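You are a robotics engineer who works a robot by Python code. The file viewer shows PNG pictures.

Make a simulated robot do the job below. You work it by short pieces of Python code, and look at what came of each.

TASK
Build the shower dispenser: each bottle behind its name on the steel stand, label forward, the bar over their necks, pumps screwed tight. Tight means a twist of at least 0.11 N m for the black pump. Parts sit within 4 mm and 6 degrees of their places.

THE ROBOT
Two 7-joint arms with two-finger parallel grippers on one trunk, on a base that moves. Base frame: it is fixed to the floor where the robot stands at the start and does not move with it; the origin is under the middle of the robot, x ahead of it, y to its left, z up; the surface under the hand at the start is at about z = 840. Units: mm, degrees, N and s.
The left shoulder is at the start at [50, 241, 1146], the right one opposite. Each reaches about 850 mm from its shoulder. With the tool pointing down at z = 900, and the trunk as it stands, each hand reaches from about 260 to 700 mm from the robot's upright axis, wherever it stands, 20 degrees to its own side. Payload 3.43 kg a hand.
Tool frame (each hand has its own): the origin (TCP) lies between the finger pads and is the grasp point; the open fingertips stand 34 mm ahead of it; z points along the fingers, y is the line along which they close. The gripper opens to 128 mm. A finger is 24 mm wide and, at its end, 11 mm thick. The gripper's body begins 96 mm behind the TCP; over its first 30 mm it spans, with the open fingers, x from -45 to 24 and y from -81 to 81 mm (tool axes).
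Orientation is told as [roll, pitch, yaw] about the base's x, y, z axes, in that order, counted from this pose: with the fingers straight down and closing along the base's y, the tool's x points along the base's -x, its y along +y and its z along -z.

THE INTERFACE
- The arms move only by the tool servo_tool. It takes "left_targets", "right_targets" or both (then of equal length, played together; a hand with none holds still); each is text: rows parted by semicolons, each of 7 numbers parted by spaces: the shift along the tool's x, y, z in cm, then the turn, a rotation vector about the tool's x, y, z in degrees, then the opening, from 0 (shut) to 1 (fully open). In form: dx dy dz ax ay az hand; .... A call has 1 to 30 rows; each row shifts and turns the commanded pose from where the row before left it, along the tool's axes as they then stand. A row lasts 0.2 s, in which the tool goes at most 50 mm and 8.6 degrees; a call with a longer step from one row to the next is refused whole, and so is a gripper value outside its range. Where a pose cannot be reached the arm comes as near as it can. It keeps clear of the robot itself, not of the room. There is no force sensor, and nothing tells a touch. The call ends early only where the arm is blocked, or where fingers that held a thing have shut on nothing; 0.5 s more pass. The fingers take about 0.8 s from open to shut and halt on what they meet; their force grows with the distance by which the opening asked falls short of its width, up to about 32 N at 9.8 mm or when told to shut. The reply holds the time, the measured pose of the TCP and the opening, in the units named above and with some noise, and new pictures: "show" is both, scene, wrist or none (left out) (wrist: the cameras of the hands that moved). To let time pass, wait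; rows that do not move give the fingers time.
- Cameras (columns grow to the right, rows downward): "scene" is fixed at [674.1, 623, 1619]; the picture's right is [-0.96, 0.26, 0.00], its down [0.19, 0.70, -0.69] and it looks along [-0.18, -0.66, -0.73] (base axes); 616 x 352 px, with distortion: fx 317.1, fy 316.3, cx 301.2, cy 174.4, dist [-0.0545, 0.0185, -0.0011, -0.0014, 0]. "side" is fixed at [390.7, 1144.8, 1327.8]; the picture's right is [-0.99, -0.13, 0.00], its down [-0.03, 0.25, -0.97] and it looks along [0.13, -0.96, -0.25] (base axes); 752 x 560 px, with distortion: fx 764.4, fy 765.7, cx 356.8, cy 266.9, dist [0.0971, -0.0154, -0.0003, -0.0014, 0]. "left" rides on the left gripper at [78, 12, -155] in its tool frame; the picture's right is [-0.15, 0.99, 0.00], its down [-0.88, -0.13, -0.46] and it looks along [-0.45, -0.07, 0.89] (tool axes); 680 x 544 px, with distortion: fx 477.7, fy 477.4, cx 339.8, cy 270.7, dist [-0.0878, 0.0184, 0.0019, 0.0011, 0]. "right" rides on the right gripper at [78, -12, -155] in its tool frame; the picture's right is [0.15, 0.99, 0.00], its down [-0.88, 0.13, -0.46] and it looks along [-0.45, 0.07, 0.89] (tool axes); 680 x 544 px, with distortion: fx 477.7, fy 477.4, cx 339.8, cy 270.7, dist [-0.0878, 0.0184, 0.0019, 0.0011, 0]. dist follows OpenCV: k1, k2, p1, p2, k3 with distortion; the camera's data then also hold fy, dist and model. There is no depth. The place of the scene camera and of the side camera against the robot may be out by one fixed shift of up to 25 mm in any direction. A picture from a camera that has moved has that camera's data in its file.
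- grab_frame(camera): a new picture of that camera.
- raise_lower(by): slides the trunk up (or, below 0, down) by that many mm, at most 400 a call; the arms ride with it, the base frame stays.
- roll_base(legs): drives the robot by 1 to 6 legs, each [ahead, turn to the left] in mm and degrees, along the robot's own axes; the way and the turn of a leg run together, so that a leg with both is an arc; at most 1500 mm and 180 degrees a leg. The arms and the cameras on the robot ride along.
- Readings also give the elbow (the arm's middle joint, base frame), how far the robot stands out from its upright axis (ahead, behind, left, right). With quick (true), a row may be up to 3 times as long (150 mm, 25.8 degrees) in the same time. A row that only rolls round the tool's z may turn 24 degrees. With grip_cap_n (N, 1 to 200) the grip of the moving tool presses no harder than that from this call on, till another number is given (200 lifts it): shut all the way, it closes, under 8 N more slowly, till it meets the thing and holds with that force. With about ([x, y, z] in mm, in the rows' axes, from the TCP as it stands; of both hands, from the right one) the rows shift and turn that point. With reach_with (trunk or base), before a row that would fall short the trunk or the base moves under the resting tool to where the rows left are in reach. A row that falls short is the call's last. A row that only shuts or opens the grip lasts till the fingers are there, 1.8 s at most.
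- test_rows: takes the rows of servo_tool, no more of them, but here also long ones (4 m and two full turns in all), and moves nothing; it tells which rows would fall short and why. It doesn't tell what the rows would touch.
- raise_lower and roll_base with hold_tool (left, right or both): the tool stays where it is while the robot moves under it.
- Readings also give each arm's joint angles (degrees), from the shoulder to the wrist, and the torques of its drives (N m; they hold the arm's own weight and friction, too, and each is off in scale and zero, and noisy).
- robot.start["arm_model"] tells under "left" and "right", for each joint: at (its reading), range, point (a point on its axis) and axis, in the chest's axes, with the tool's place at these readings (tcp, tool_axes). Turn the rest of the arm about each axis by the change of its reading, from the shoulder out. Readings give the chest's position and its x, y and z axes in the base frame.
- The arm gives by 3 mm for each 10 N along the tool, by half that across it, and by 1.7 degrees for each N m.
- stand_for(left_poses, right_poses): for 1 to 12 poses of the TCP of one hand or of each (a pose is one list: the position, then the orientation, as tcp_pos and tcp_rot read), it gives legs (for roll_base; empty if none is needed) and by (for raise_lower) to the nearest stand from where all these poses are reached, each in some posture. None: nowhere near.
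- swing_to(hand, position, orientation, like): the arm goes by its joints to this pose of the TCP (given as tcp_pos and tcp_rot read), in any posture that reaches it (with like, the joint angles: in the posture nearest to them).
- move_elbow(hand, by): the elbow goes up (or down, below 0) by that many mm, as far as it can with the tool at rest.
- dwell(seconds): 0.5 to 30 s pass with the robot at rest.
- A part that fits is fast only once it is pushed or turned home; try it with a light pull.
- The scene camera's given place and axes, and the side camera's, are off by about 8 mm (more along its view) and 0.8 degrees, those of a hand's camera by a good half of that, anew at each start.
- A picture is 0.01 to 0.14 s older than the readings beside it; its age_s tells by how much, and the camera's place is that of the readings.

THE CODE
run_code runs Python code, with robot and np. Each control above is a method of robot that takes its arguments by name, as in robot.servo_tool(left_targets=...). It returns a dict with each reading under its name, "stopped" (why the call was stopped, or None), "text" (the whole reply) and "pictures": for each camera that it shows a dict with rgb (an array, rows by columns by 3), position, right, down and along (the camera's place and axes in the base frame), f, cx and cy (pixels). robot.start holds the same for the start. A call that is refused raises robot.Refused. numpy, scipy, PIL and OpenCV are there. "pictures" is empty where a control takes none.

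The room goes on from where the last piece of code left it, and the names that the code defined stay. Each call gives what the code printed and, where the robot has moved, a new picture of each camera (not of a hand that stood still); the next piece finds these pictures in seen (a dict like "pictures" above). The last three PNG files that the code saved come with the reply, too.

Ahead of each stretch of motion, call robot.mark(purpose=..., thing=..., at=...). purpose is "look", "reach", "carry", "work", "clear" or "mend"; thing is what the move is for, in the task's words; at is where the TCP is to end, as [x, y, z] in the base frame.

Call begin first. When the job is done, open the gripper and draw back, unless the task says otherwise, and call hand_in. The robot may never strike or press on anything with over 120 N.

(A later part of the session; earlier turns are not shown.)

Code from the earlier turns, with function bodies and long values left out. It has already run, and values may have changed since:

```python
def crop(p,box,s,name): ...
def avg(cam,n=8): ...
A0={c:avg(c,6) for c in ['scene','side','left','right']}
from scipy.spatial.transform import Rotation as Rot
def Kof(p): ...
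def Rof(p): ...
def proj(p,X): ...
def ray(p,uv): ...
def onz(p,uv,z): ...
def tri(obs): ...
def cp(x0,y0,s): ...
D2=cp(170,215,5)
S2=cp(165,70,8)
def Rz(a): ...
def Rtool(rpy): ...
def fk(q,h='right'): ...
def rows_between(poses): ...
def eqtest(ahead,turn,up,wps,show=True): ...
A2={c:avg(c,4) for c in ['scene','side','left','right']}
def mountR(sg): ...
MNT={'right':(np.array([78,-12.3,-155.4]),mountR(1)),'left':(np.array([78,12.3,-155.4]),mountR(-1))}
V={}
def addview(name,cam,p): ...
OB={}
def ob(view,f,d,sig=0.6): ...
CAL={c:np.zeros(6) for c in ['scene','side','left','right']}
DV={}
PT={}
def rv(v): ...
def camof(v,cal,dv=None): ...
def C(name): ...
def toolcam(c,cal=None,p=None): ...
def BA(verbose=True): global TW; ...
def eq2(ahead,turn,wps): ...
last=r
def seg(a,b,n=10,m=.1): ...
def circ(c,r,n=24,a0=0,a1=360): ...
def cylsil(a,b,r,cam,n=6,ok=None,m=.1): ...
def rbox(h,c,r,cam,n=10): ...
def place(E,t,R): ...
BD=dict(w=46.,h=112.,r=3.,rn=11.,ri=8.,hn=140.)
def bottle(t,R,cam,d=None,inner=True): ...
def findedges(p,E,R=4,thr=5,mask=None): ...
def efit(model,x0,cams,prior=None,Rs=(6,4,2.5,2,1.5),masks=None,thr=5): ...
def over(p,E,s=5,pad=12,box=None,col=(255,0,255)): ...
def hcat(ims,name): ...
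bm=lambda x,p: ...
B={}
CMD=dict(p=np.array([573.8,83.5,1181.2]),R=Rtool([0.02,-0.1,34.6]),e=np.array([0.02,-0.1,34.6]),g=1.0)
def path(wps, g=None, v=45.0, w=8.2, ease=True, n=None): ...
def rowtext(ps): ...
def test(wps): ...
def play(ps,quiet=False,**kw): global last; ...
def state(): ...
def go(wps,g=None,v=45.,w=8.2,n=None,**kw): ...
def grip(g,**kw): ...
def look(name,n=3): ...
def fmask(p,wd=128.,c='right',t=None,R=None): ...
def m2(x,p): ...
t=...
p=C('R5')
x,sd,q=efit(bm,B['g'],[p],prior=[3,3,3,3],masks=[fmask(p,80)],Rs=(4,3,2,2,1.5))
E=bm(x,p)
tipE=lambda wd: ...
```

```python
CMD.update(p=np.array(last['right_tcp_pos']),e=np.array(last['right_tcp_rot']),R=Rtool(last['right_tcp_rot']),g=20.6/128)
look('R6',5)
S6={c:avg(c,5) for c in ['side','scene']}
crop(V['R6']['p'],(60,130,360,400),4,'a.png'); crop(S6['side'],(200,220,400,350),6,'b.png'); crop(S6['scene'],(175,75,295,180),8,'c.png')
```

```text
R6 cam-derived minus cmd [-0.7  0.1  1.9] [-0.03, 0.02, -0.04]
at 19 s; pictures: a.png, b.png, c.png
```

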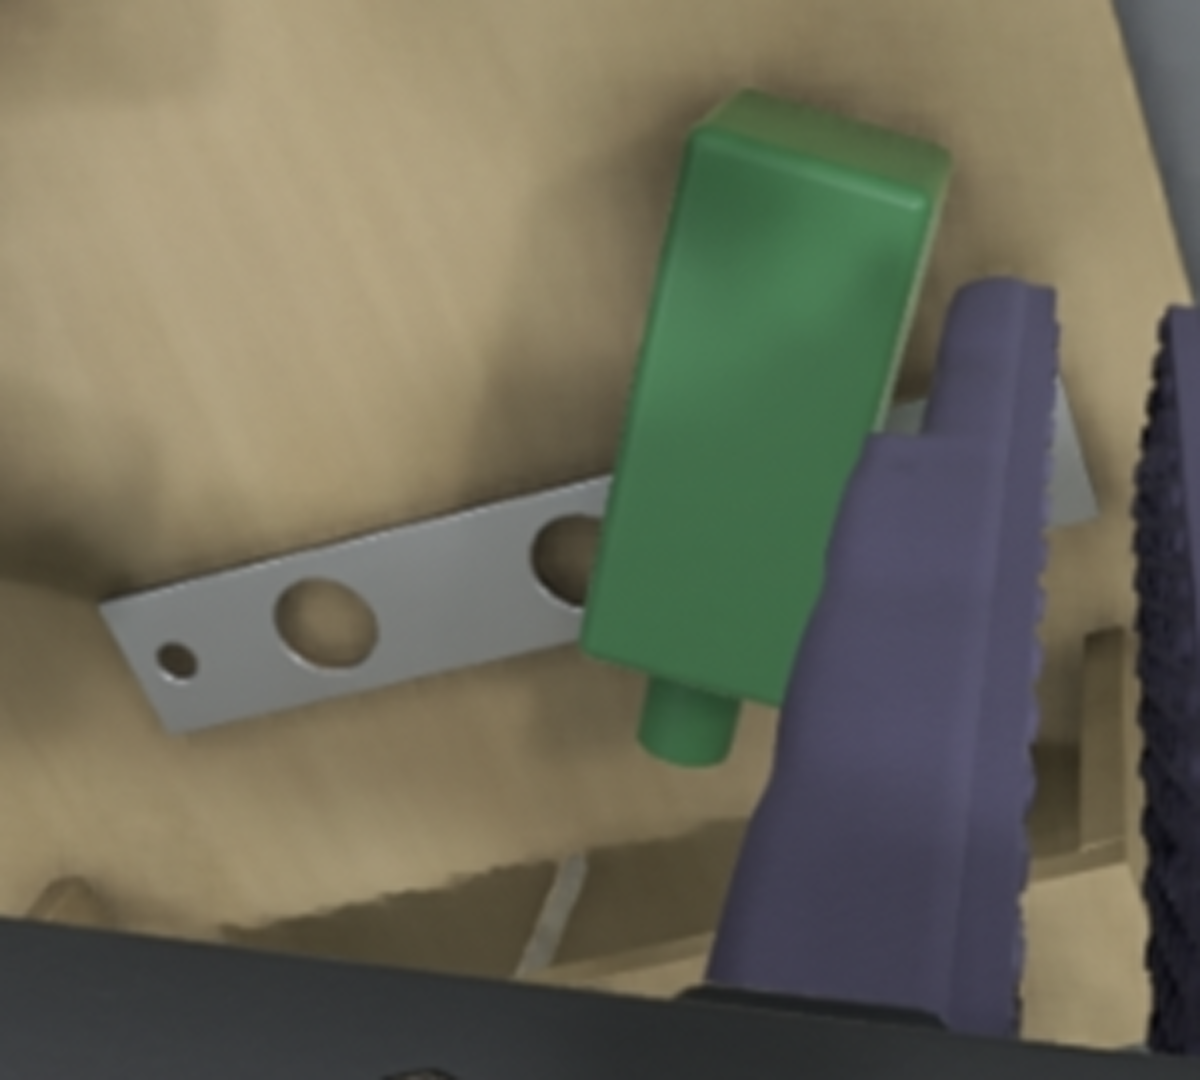

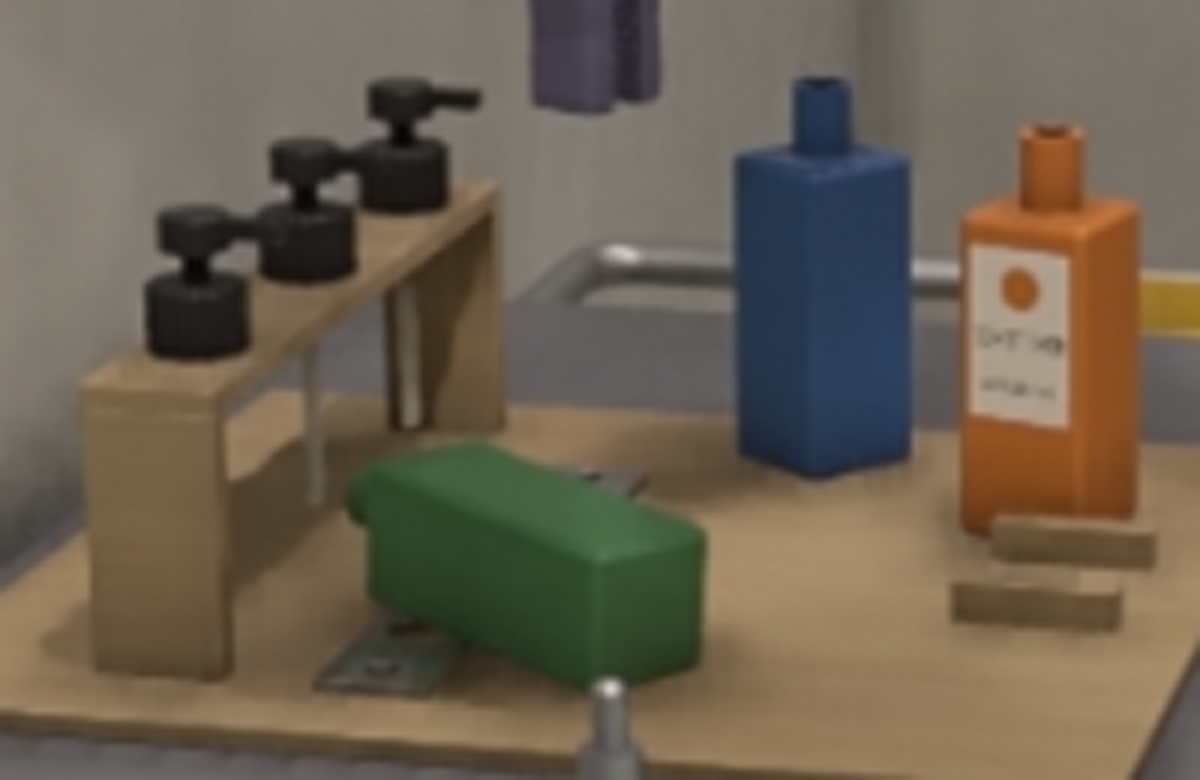

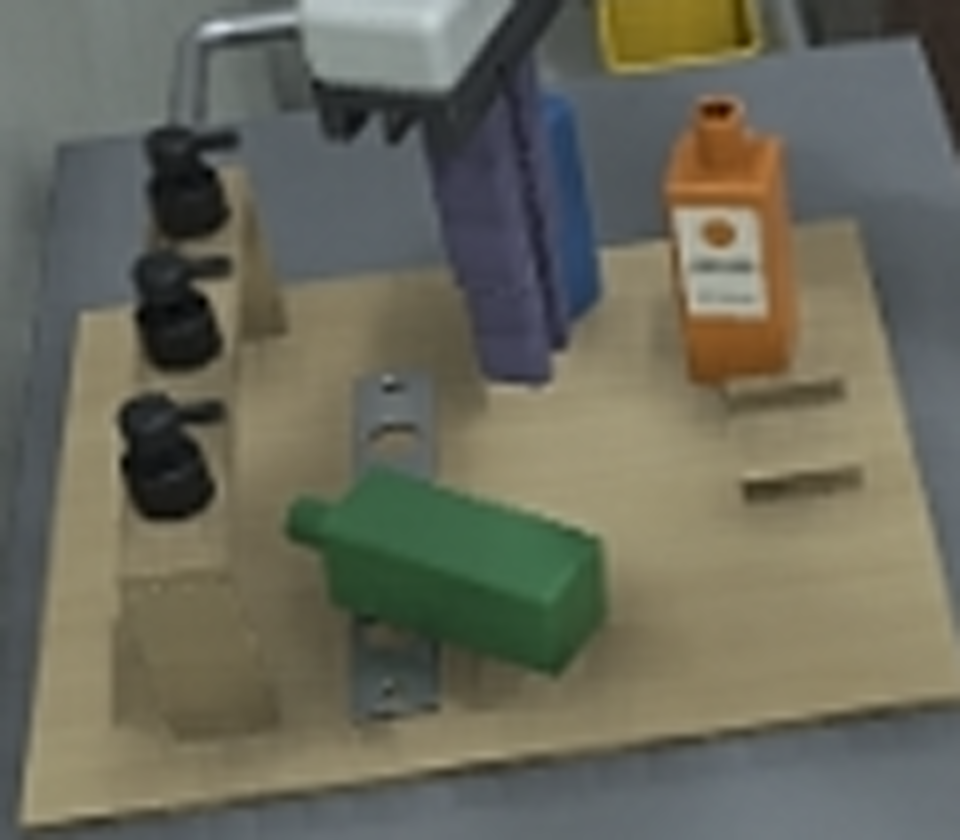

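```python
ob('R6',cp(60,130,4),dict(barFR=(98,605),barBR=(170,735),barBL=(1097,519),hR=(177,662),h1=(326,625)))
SX=BA(False); print(DV['R6'],CAL['right'],PT['h1'],proj(C('R6'),PT['barBL'])-OB['barBL']['R6'][0])
def fixed(c,p):
    q=C(c); q['rgb']=p['rgb']; q.pop('sm',None); return q
f=cp(60,130,4); p=C('R6')
a=onz(p,f(700,135),892);b=onz(p,f(930,205),892);c=onz(p,f(586,652),897); print(a,b,c)
az=np.degrees(np.arctan2(*(c-a)[[1,0]]))
def Rly(x): return Rz(x[3])@rv([0,90-x[4],0])@Rz(x[5])
lm=lambda x,p:bottle(np.array(x[:3]),Rly(x),p['position'],inner=False)
cs=[p,fixed('side',S6['side']),fixed('scene',S6['scene'])]
x,sd,q=efit(lm,[*((a+b)/2)[:2],869,az,3,0],cs,prior=[5,5,2,5,3,3],masks=[fmask(p,20.6),None,None],Rs=(4,3,3,2,2,1.5)); print(x,sd,q); LY=x
hcat([over(c_,lm(x,c_),s) for c_,s in zip(cs,(3,6,7))],'a.png')
```

```text
[ 0.4  0.1  0.2 -0.  -0.   0. ] [-1.3  1.7 -2.3  0.1  0.5  0.1] [ 721.1 -350.1  850.6] [[ 0.1 -0.7]]
[ 639.6 -203.6  892. ] [ 667.  -168.6  892. ] [ 729.2 -271.6  897. ]
[ 652.8 -185.6  870.3  -37.2    2.5    2.3] [0.2 0.3 0.4 0.2 0.3 0.5] (239, 0.23)
at 19 s; pictures: a.png
```

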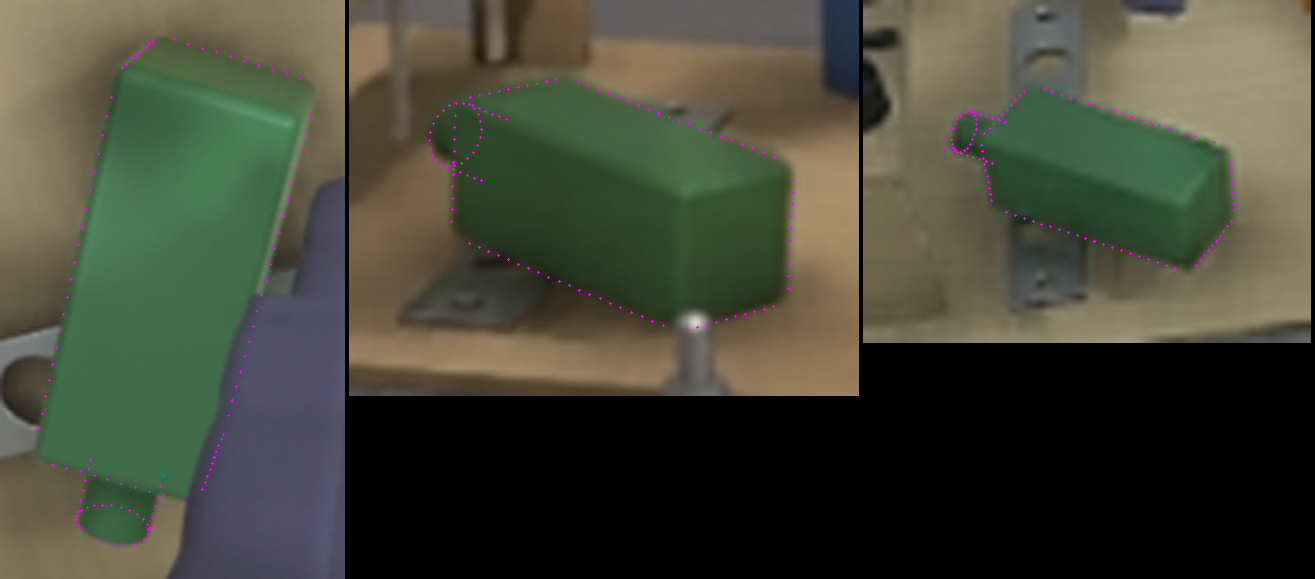

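```python
def tpose(n):
    v=V[n];d=DV.get(n,np.zeros(6)); return v['t']+d[:3],rv(d[3:])@v['R']
def boxE(lo,hi,n=8):
    o=[];b=[lo,hi]
    for i in range(3):
        j,k=(i+1)%3,(i+2)%3
        for sj in (0,1):
            for sk in (0,1):
                a=np.zeros(3);a[j]=b[sj][j];a[k]=b[sk][k];c=a.copy();a[i]=lo[i];c[i]=hi[i];o.append(seg(a,c,n,0))
    return np.vstack(o)
CAMB=place(boxE([-15,-15,-28],[15,15,0]),MNT['right'][0],MNT['right'][1])
GE=np.vstack([boxE([-20,-72,-112],[20,72,-96]),CAMB,seg([0,0,34],[0,0,-236],28,0)])
o1=over(fixed('side',A2['side']),place(GE,*tpose('R2')),5,pad=25)
o2=over(fixed('side',S6['side']),place(GE,*tpose('R6')),5,pad=25)
hcat([o1,o2],'a.png')
PD=dict(rc=17.,hc=23.,rh=11.5,z0=33.,z1=45.,ln=32.,zt=-88.,rt=2.5)
def pump(t,R,cam,d=None,tube=True):
    d=d or PD; c=R.T@(cam-t); a=np.degrees(np.arctan2(c[1],c[0]))
    o=[cylsil([0,0,0],[0,0,d['hc']],d['rc'],c,8),circ([0,0,0],d['rc'],14,a-70,a+80),cylsil([0,0,d['z0']],[0,0,d['z1']],d['rh'],c,4),circ([0,0,d['z1']],d['rh'],10,a+110,a+260)]
    if tube: o.append(cylsil([0,0,d['zt']],[0,0,-30],d['rt'],c,10,m=0))
    return place(np.vstack(o),t,R)
def m3(x,p):
    d=dict(PD);d.update(rc=x[7],rh=x[8],z1=x[9])
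    return np.vstack([pump(np.r_[x[2*i:2*i+2],x[6]],np.eye(3),p['position'],d) for i in range(3)])
cs=[C('R4'),C('R2'),C('R6'),C('side'),C('scene')]
x,sd,q=efit(m3,[806,-217,797.5,-317,789,-416.5,940.5,17,11.5,45],cs,prior=[3]*6+[2,2,2,3],masks=[fmask(cs[0]),fmask(cs[1]),fmask(cs[2],20.6),None,None],Rs=(3,2.5,2,2,1.5)); print(x,sd,q); PX=x
hcat([over(cs[0],m3(x,cs[0]),3),over(cs[3],m3(x,cs[3]),7)],'b.png')
print('nozzle tip',tri([(C('scene'),S2(317,178)),(C('side'),D2(551,104)),(C('R4'),cp(320,155,4)(410,897))]))
```

```text
[ 806.5 -220.4  798.1 -319.5  789.5 -417.5  941.8   16.5   11.4   43.7] [0.2 0.1 0.3 0.8 0.2 0.2 0.2 0.1 0.3 0.4] (409, 0.19)
nozzle tip (array([ 760.7, -417.1,  982.9]), [array([ 0.1, -0.4]), array([-0.6,  0.3]), array([ 0.2, -1.6])])
at 19 s; pictures: a.png, b.png
```

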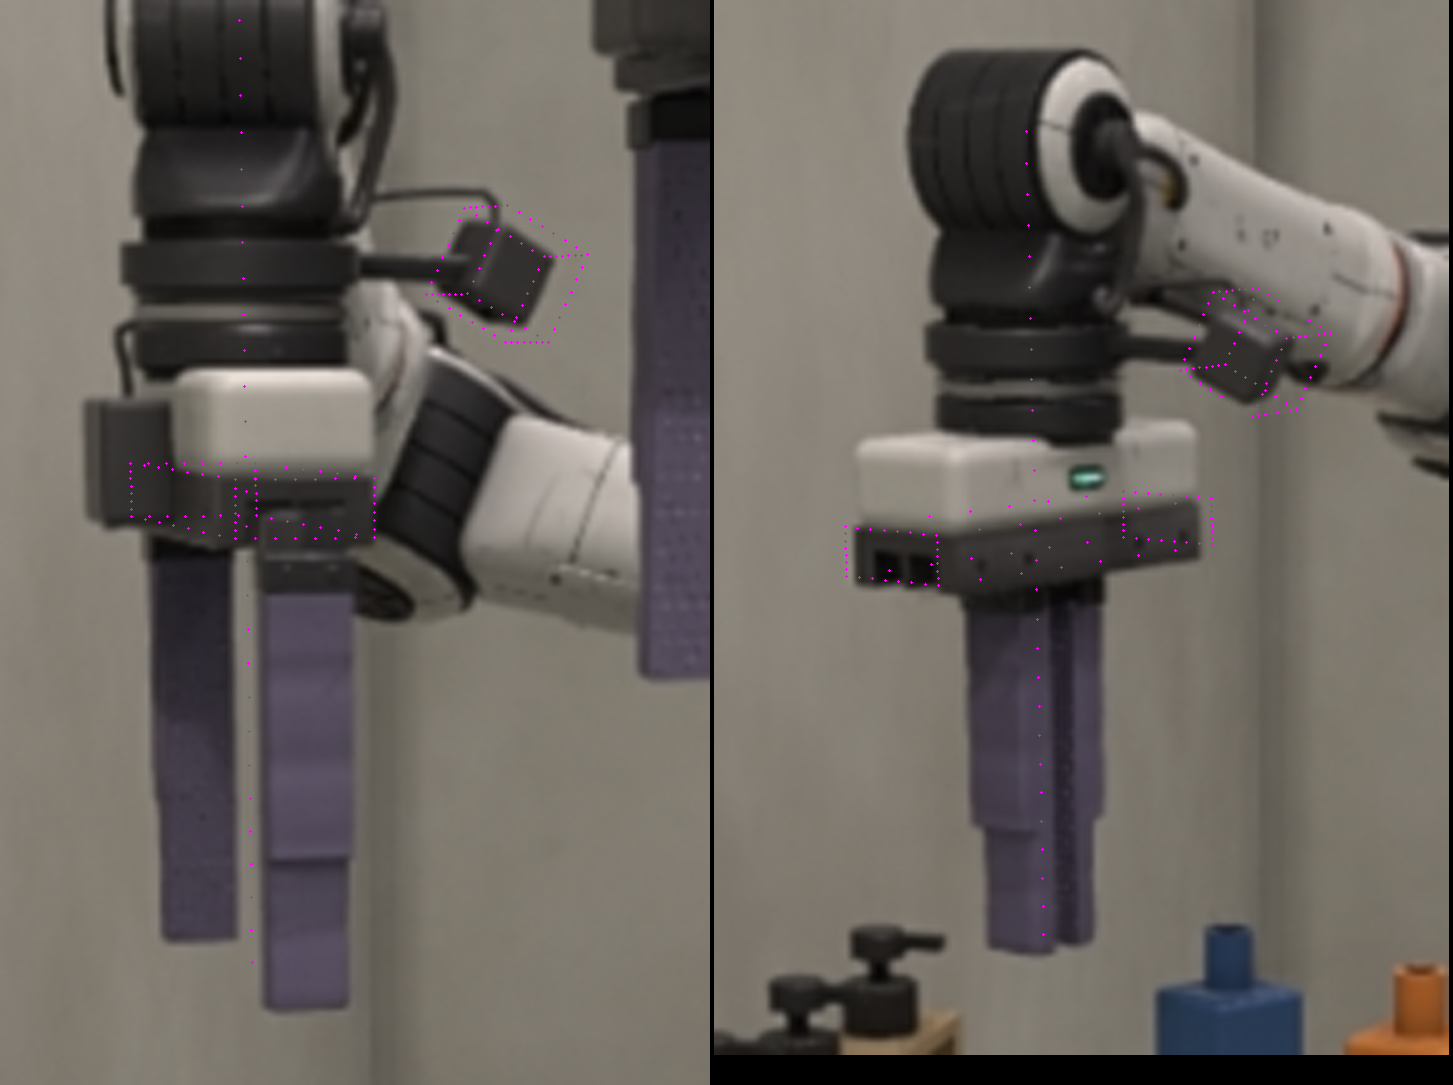

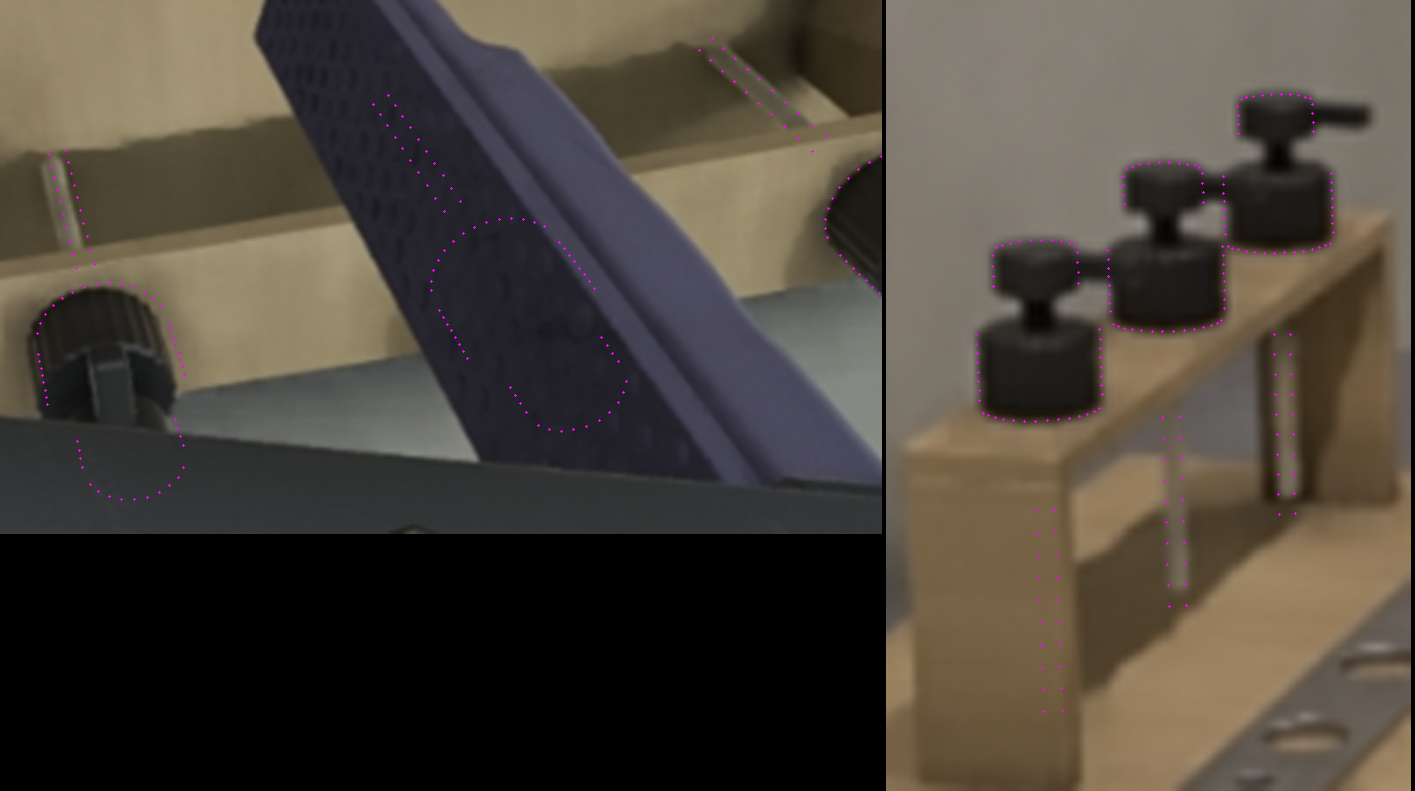

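```python
Rb=Rz(-37.2)@rv([0,-2.6,0])@rv([1.8,0,0])
Rg=Rb@rv([0,20.6,0]); eg=Rot.from_matrix(Rg).as_euler('xyz',degrees=True)
pg=LY[:3]+Rb@np.array([55,0,18.5]); print(pg,eg)
CMD['p']=np.array([655.2,-129.6,1083.2])
def test(wps):
    return robot.test_rows(right_targets=rowtext([(np.array(q[:3],float),Rtool([*(q[4:6] if len(q)>4 else (0,0)),q[3]]),CMD['g']) for q in wps]))['text'][:200]
G=lambda dz:(pg[0],pg[1],pg[2]+dz,eg[2],eg[0],eg[1])
for xy,ps in [((700,-60),-10),((700,-60),10),((700,-60),30),((680,40),20),((680,40),40),((720,100),20),((720,100),40),((750,-40),-10),((750,-40),0)]:
    print(xy,ps,test([G(120),G(0),G(60),(690,-130,990,(ps-37)/2,0,-10),(*xy,940,ps,0,-69.4),(*xy,895,ps,0,-69.4),(*xy,925,ps,0,-35),(*xy,945,ps,0,0),(*xy,1080,ps-20,0,0),(593,349,1090,-91),(593,349,948,-91)]))
```

```text
[ 695.6 -218.8  891.3] [  1.9  18.  -36.5]
(700, -60) -10 right hand would fall short: row 6 (row 6: joint 3, 5 at its end (1 is at the shoulder); short by 35.0 mm and 2.0 degrees; another posture of the arm reaches the last pose; with reach_with the robot l
(700, -60) 10 right hand would fall short: row 5, 6, 7 (row 5: joint 4, 5 at its end (1 is at the shoulder); short by 32.0 mm and 23.0 degrees; another posture of the arm reaches the last pose; with reach_with the 
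(700, -60) 30 right hand would fall short: row 5, 6, 7 (row 5: joint 5 at its end (1 is at the shoulder); short by 32.0 mm and 25.0 degrees; another posture of the arm reaches the last pose; with reach_with the rob
(680, 40) 20 right hand would fall short: row 5, 6, 7 (row 5: joint 5 at its end (1 is at the shoulder); short by 65.0 mm and 23.0 degrees; another posture of the arm reaches the last pose; with reach_with the rob
(680, 40) 40 right hand would fall short: row 5, 6 (row 5: joint 5 at its end (1 is at the shoulder); short by 65.0 mm and 25.0 degrees; another posture of the arm reaches the last pose; with reach_with the robot 
(720, 100) 20 right hand would fall short: row 5, 6, 7 (row 5: joint 3, 5 at its end (1 is at the shoulder); short by 58.0 mm and 16.0 degrees; another posture of the arm reaches the last pose; with reach_with the 
(720, 100) 40 right hand would fall short: row 5, 6, 7 (row 5: joint 5 at its end (1 is at the shoulder); short by 77.0 mm and 23.0 degrees; another posture of the arm reaches the last pose; with reach_with the rob
(750, -40) -10 every row is in reach
(750, -40) 0 right hand would fall short: row 5, 6, 7 (row 5: joint 5 at its end (1 is at the shoulder); short by 35.0 mm and 18.0 degrees; another posture of the arm reaches the last pose; with reach_with the rob
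at 19 s; pictures: scene, right, side
```

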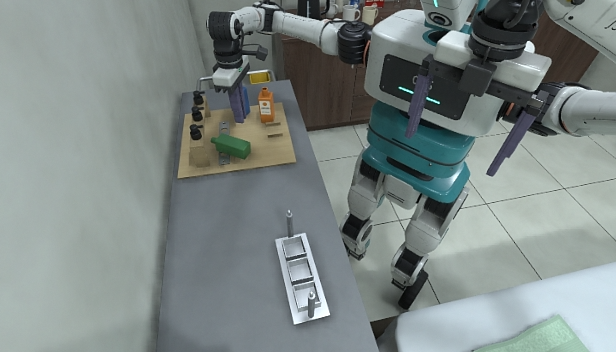

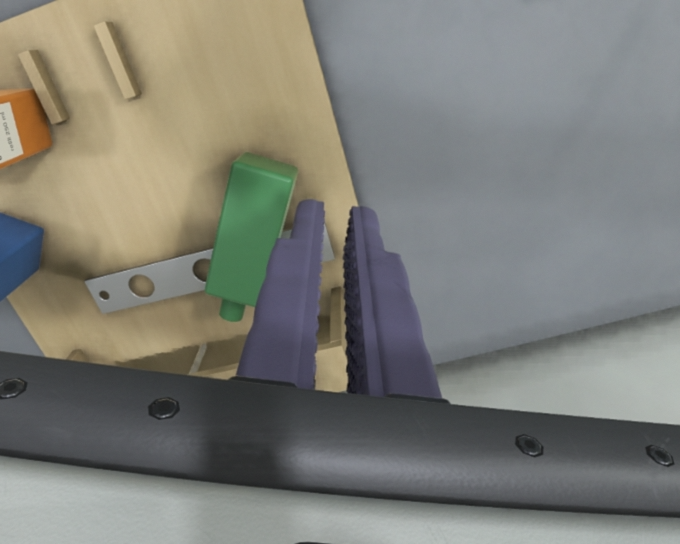

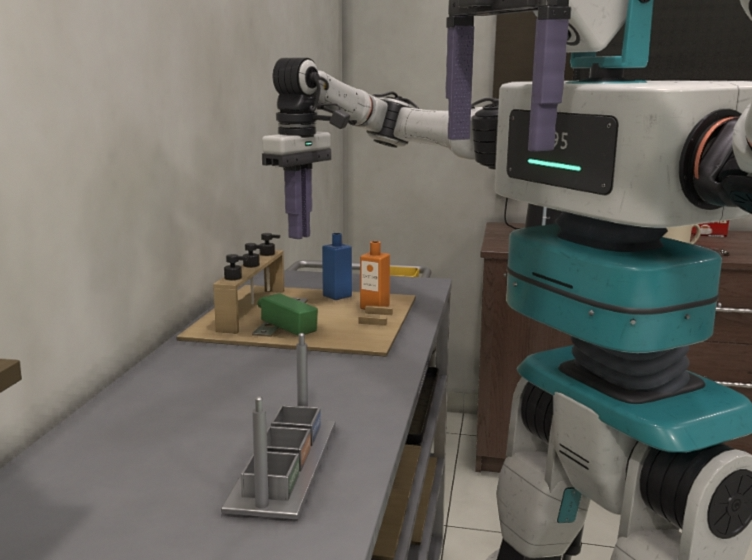

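```python
for xy,ps in [((750,-40),-20),((750,-40),-30),((770,-50),-15),((770,-50),-25),((790,-50),-20),((760,20),-10),((760,20),-20),((740,60),-15),((780,60),-15),((720,-40),-22)]:
    print(xy,ps,test([G(120),G(0),G(60),(690,-130,990,(ps-37)/2,0,-10),(*xy,940,ps,0,-69.4),(*xy,895,ps,0,-69.4),(*xy,925,ps,0,-35),(*xy,945,ps,0,0),(*xy,1080,ps-20,0,0),(593,349,1090,-91),(593,349,948,-91)])[:130])
```

```text
(750, -40) -20 every row is in reach
(750, -40) -30 every row is in reach
(770, -50) -15 every row is in reach
(770, -50) -25 every row is in reach
(790, -50) -20 every row is in reach
(760, 20) -10 every row is in reach
(760, 20) -20 every row is in reach
(740, 60) -15 every row is in reach
(780, 60) -15 every row is in reach
(720, -40) -22 every row is in reach
at 19 s; pictures: scene, side
```

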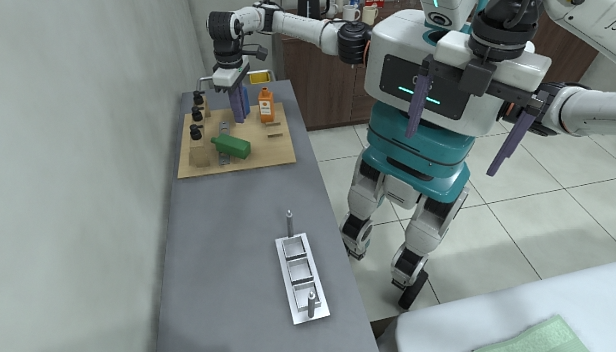

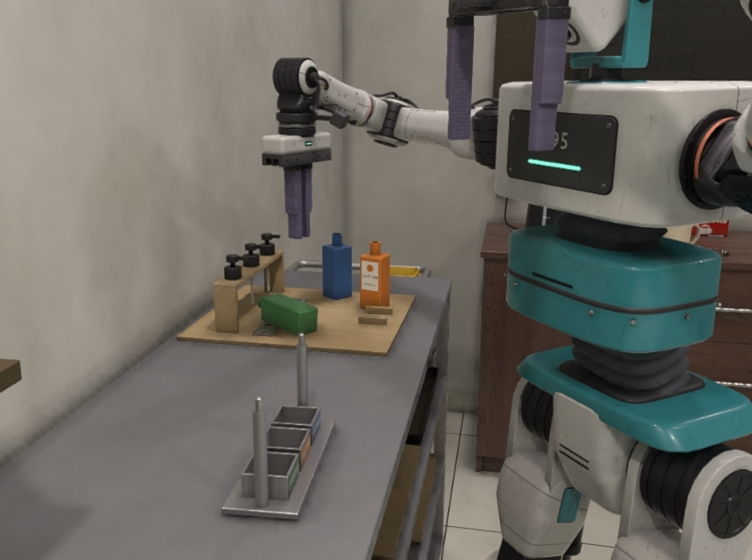

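```python
robot.mark(purpose="mend",thing="fallen shampoo bottle",at=pg.round().tolist())
go([(pg[0]-12,pg[1]+14,1010,eg[2]+1,eg[0],eg[1]-2),(pg[0]-3,pg[1]+2.3,pg[2]+55,eg[2],eg[0],eg[1])],g=70/128,grip_cap_n=200); look('R7')
p=C('R7'); S7=fixed('side',avg('side',3))
x,sd,q=efit(lm,LY,[p],prior=[3,3,.7,2,.5,.5],masks=[fmask(p,70)],Rs=(4,3,3,2,2,1.5)); print(x,sd,q)
hcat([over(p,lm(x,p),2),over(S7,lm(x,S7),5,box=(200,170,360,345))],'a.png')
```

```text
t 20.6 cmd [ 692.6 -216.5  946.3] [  1.9  18.  -36.5] d [ 0.  -1.4  0.3] [0.1 0.  0.1] w 70.7 q [64.9, 95.4, -77.3, 92.7, -70.7, 82.7, -114.3] tq [5.78, 4.84, 5.38, -0.22, 0.4, 0.06, -0.06] chest z 1226.7
R7 cam-derived minus cmd [ 0.6 -1.2 -1.7] [-0.01, -0.26, 0.16]
[ 652.4 -185.1  870.   -36.8    2.3    2.3] [0.2 0.2 0.5 0.1 0.4 0.5] (58, 0.13)
at 21 s; pictures: scene, right, side, a.png
```

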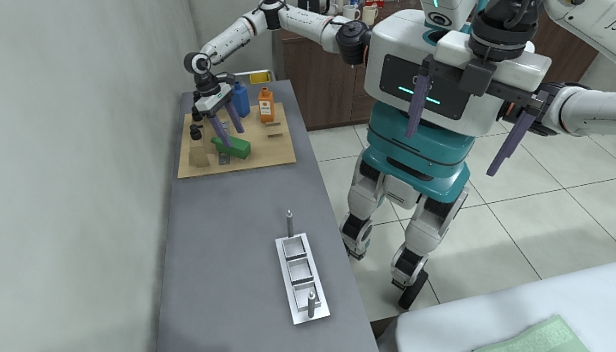

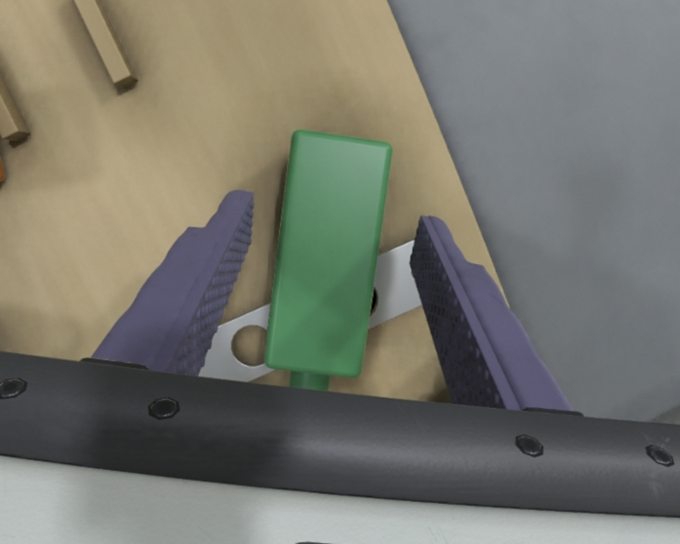

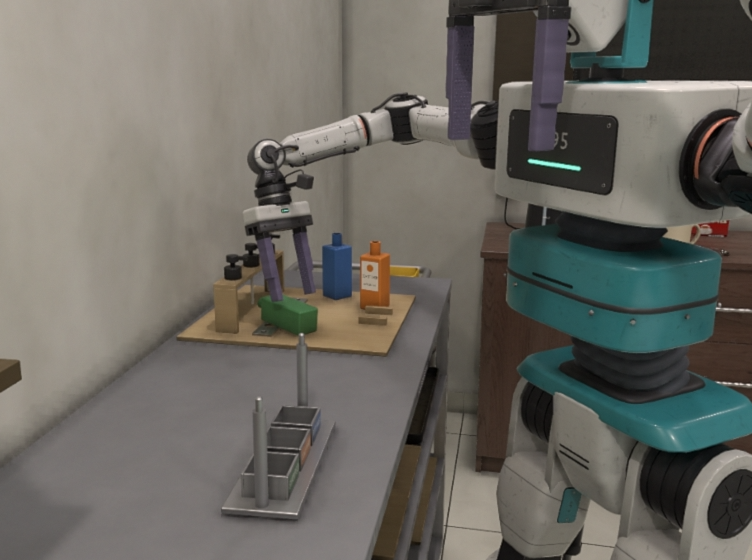

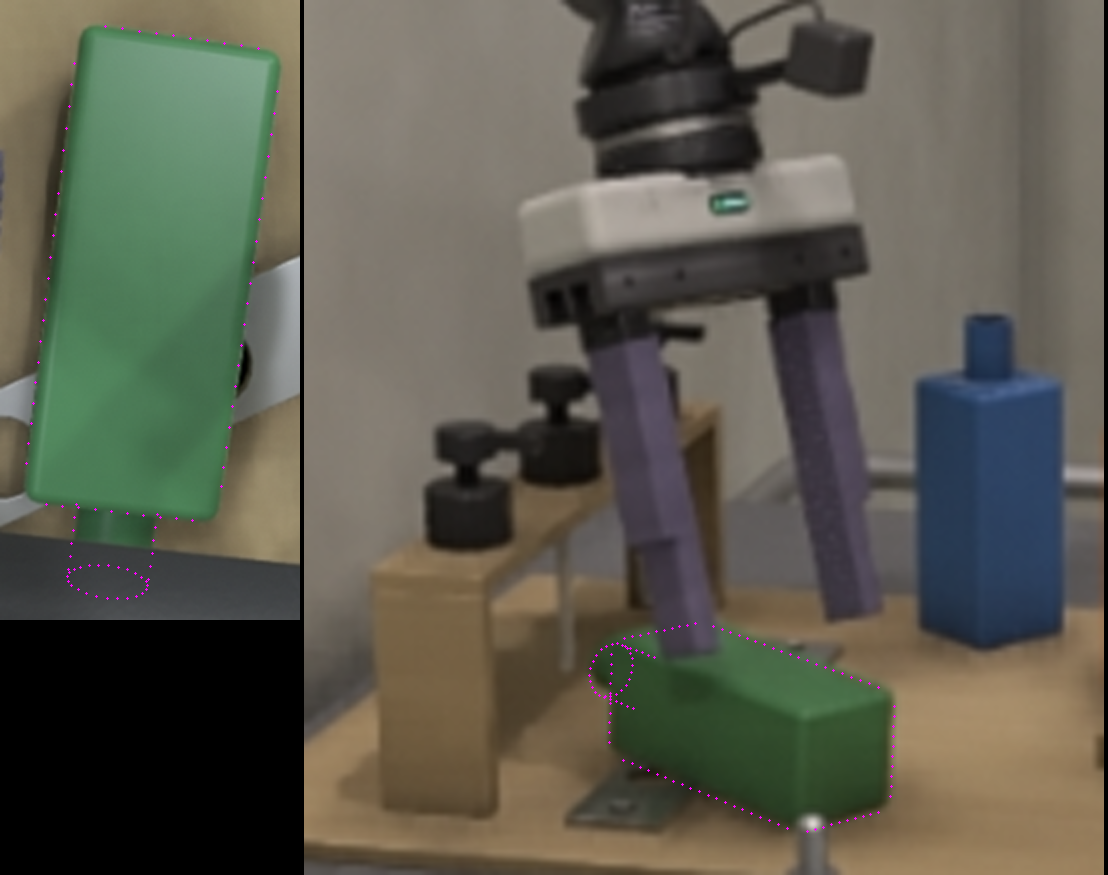

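```python
go([(pg[0]-0.3,pg[1]+1.6,pg[2]+.7,eg[2]+.2,eg[0],eg[1])],v=22)
grip(0); look('R8')
go([(pg[0]-6,pg[1]+6,pg[2]+22,eg[2]+.2,eg[0],eg[1])],v=9); look('R9')
for n in ['R8','R9']:
    p=C(n); x0=LY.copy(); x0[:3]+=V[n]['t']-V['R8']['t']
    x,sd,q=efit(lm,x0,[p],prior=[3,3,3,2,1,.5],masks=[fmask(p,46)],Rs=(4,3,3,2,2,1.5)); print(x,sd,q,V[n]['R'].T@(x[:3]-V[n]['t']))
hcat([V['R8']['p']['rgb'][:420,120:560],V['R9']['p']['rgb'][:420,120:560]],'a.png')
```

```text
t 21.8 cmd [ 695.3 -217.2  892. ] [  1.9  18.  -36.3] d [ 0.  -0.7 -1.9] [-0.1  0.   0. ] w 70.7 q [60.1, 91.9, -81.4, 88.7, -70.4, 74.7, -117.8] tq [6.23, 6.3, 4.84, -0.01, 0.45, 0.09, -0.05] chest z 1226.7
t 22.9 cmd [ 695.3 -217.2  892. ] [  1.9  18.  -36.3] d [-0.1 -0.7 -1.8] [0.1 0.  0. ] w 47.3 q [60.1, 91.9, -81.4, 88.7, -70.5, 74.6, -117.8] tq [6.21, 6.1, 4.89, -0.41, 0.51, 0.2, -0.14] chest z 1226.7
R8 cam-derived minus cmd [ 1.8 -1.7 -1.1] [-0.09, -0.12, -0.0]
t 24.0 cmd [ 689.6 -212.8  913.3] [  1.9  18.  -36.3] d [-1.4 -0.8  0.3] [ 0.1 -0.1  0. ] w 47.3 q [61.3, 93.9, -79.3, 92.2, -70.8, 77.2, -115.1] tq [6.23, 5.87, 5.16, -0.62, 0.68, 0.29, -0.17] chest z 1226.6
R9 cam-derived minus cmd [ 0.1 -0.7 -0.2] [0.04, -0.16, -0.11]
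[ 653.5 -185.7  870.7  -36.7    2.7    2.3] [0.2 0.2 0.7 0.1 0.6 0.5] (28, 0.11) [46.  -0.3 36.1]
[ 646.1 -180.   892.2  -36.9    2.8    2.3] [0.2 0.2 0.7 0.1 0.6 0.5] (28, 0.08) [45.9 -0.1 36.8]
at 24 s; pictures: scene, right, side, a.png
```

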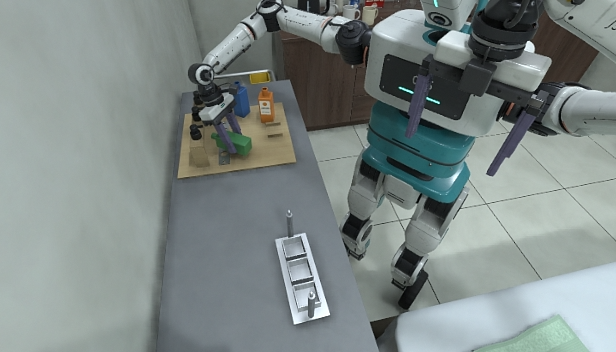

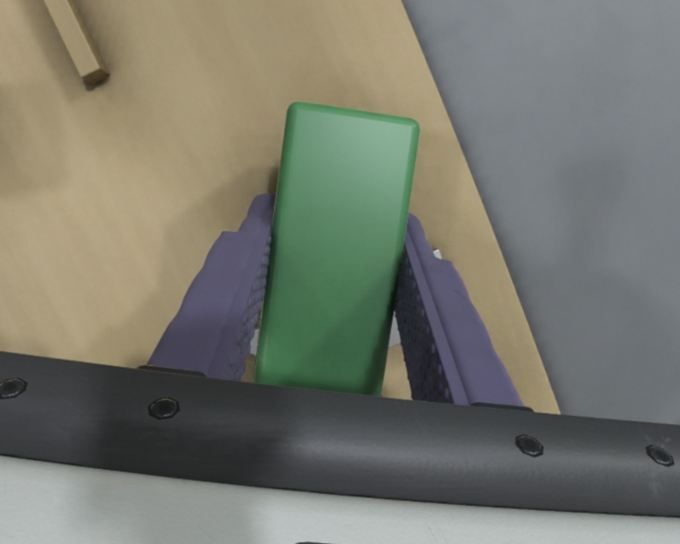

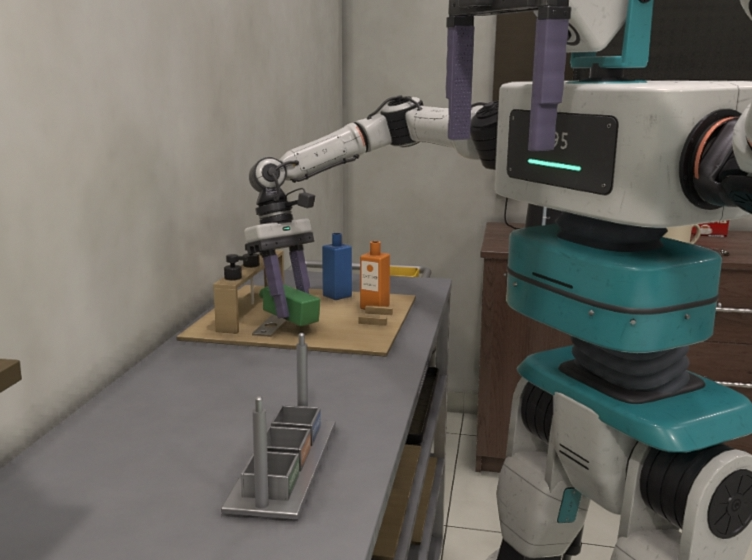

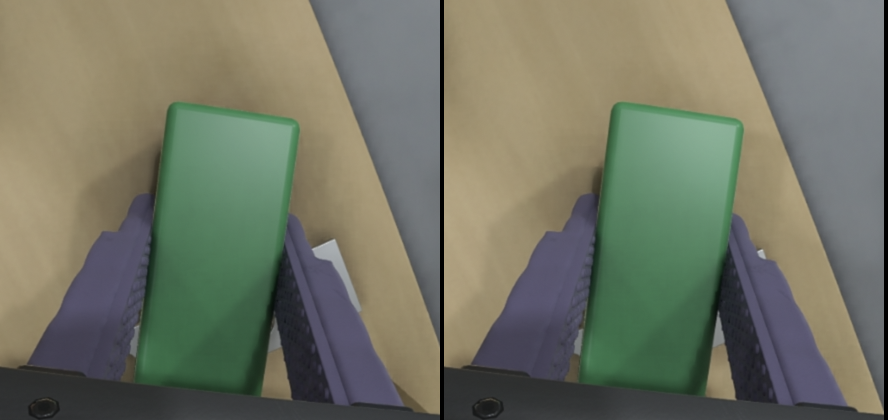

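```python
robot.mark(purpose="mend",thing="fallen shampoo bottle",at=[765,-45,895])
ps=path([(680,-170,938,-34,1,0),(708,-85,942,-29,0,-40),(758,-48,922,-25,0,-67),(765,-45,904,-25,0,-69.3)],v=30,w=7)
t=robot.test_rows(right_targets=rowtext(ps))['text']; print(len(ps),t)
if t.startswith('every'):
    play(ps); look('R10'); S10=fixed('side',avg('side',3)); T10=fixed('scene',avg('scene',3))
    def Rup(x): return rv([x[4],x[5],0])@Rz(x[3])
    um=lambda x,p:bottle(np.array(x[:3]),Rup(x),p['position'],inner=p['f']==477.7)
    v=V['R10']; b0=v['t']+v['R']@np.array([46,-.2,36.5]); cs=[C('R10'),S10,T10]
    x,sd,q=efit(um,[*b0,-25,0,0],cs,prior=[3,3,3,1,2,2],masks=[fmask(cs[0],46),None,None],Rs=(3,3,2,2,1.5)); print(b0,x,sd,q)
    hcat([over(S10,um(x,S10),5,pad=50),over(T10,um(x,T10),6,pad=30)],'a.png')
```

```text
14 every row is in reach
t 27.3 cmd [765. -45. 904.] [  0.  -69.3 -25. ] d [ 1.  -2.3 -1.2] [ 0.4  0.  -0.6] w 47.1 q [75.8, 45.5, -119.7, 106.6, -162.5, 108.3, -41.1] tq [13.36, 1.97, 3.81, 1.01, -0.74, 0.93, -0.17] chest z 1226.8
R10 cam-derived minus cmd [ 0.1 -1.8  0.8] [0.11, -0.16, -0.09]
[781.4 -54.5 848.9] [780.9 -54.7 849.  -25.8  -0.3  -0.7] [0.4 0.3 0.1 0.8 0.2 0.3] (138, 0.22)
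at 27 s; pictures: scene, right, side, a.png
```

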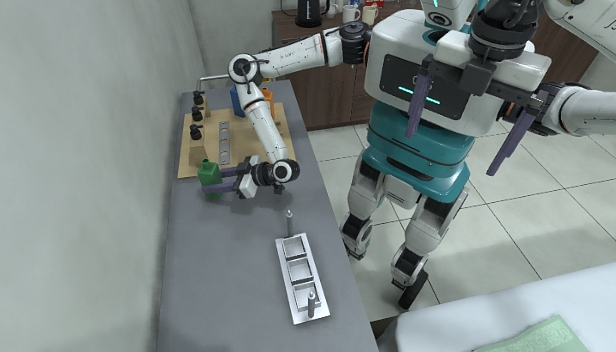

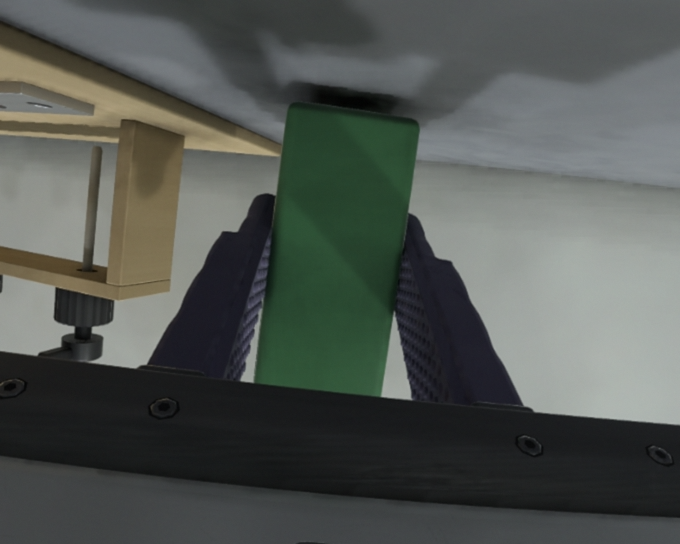

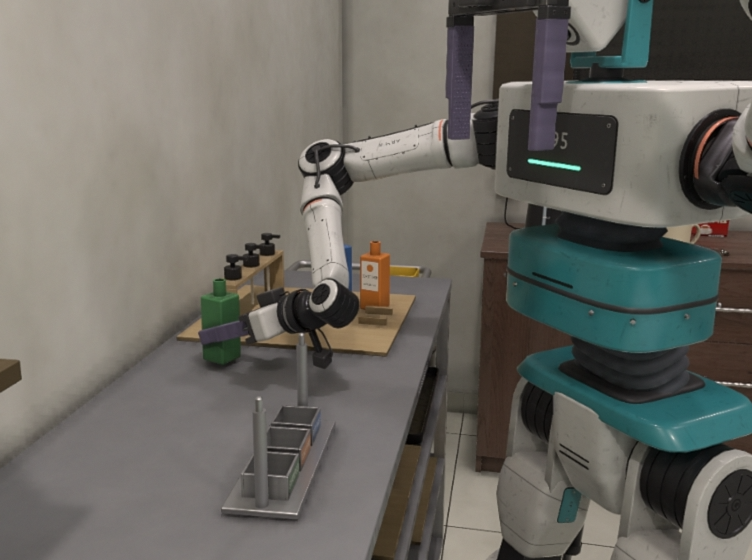

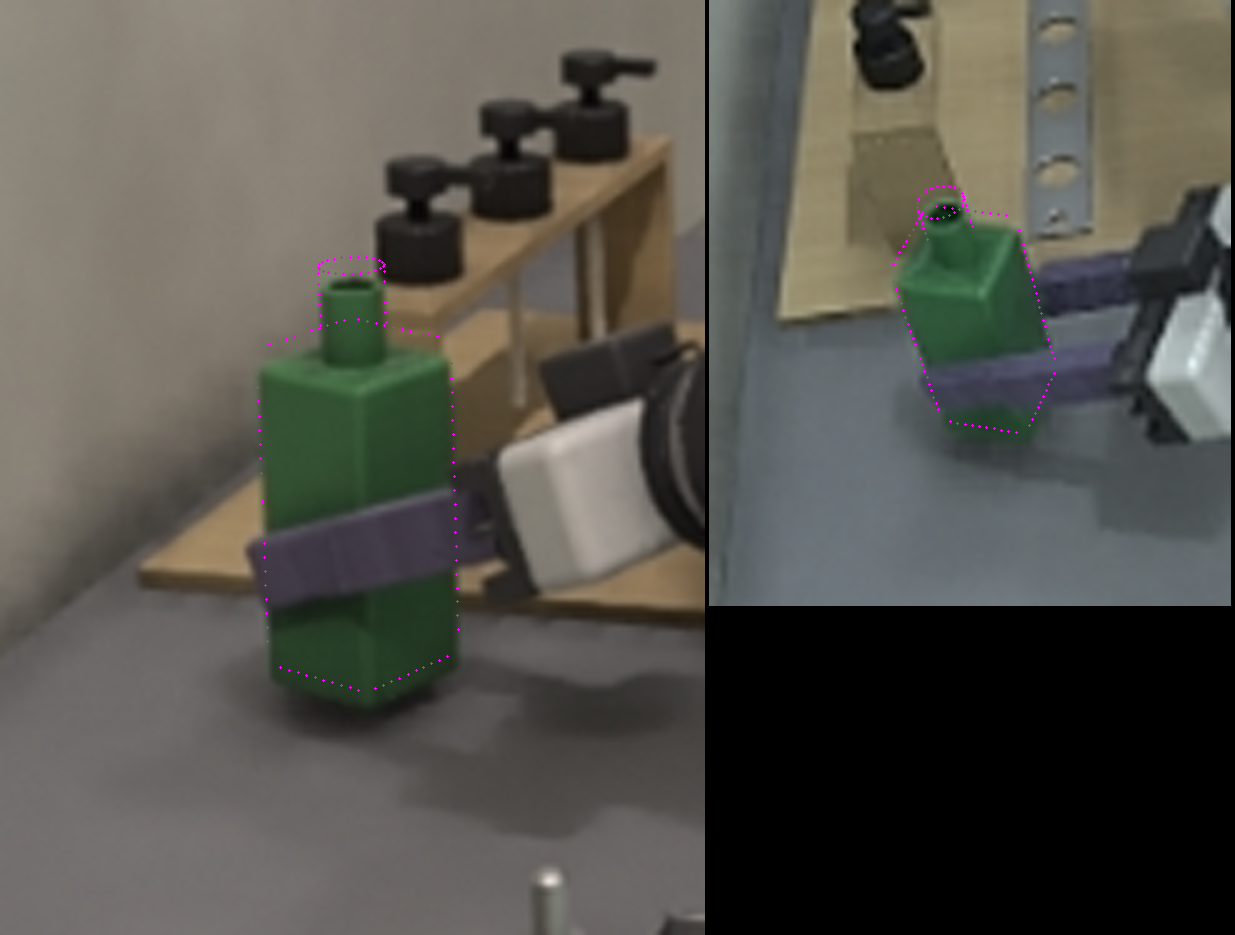

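```python
p=C('R10'); names=['rackFL','rackBL','barFL','barBL','hL','bdBL','h3']
E=np.c_[np.array([PT[k] for k in names]),np.zeros((len(names),3))]
hcat([over(p,E,4,box=(0,60,320,380))],'a.png')
print({k:((proj(p,PT[k])[0]-[0,60]+.5)*4-.5).round() for k in names})
ims=[]
for n,S_,wd in [('R0',A0['side'],128),('R2',A2['side'],128),('R6',S6['side'],15),('R7',S7,70.7)]:
    E=np.vstack([boxE([-12,wd/2,33.9],[12,wd/2+11,34],2),boxE([-12,-wd/2-11,33.9],[12,-wd/2,34],2)])
    ims.append(over(fixed('side',S_),place(E,*tpose(n)),7,pad=8))
hcat(ims,'b.png')
```

```text
{'rackFL': array([476., 933.]), 'rackBL': array([686., 901.]), 'barFL': array([88., 72.]), 'barBL': array([378., 171.]), 'hL': array([161., 126.]), 'bdBL': array([1136.,  352.]), 'h3': array([-98., 118.])}
at 27 s; pictures: a.png, b.png
```

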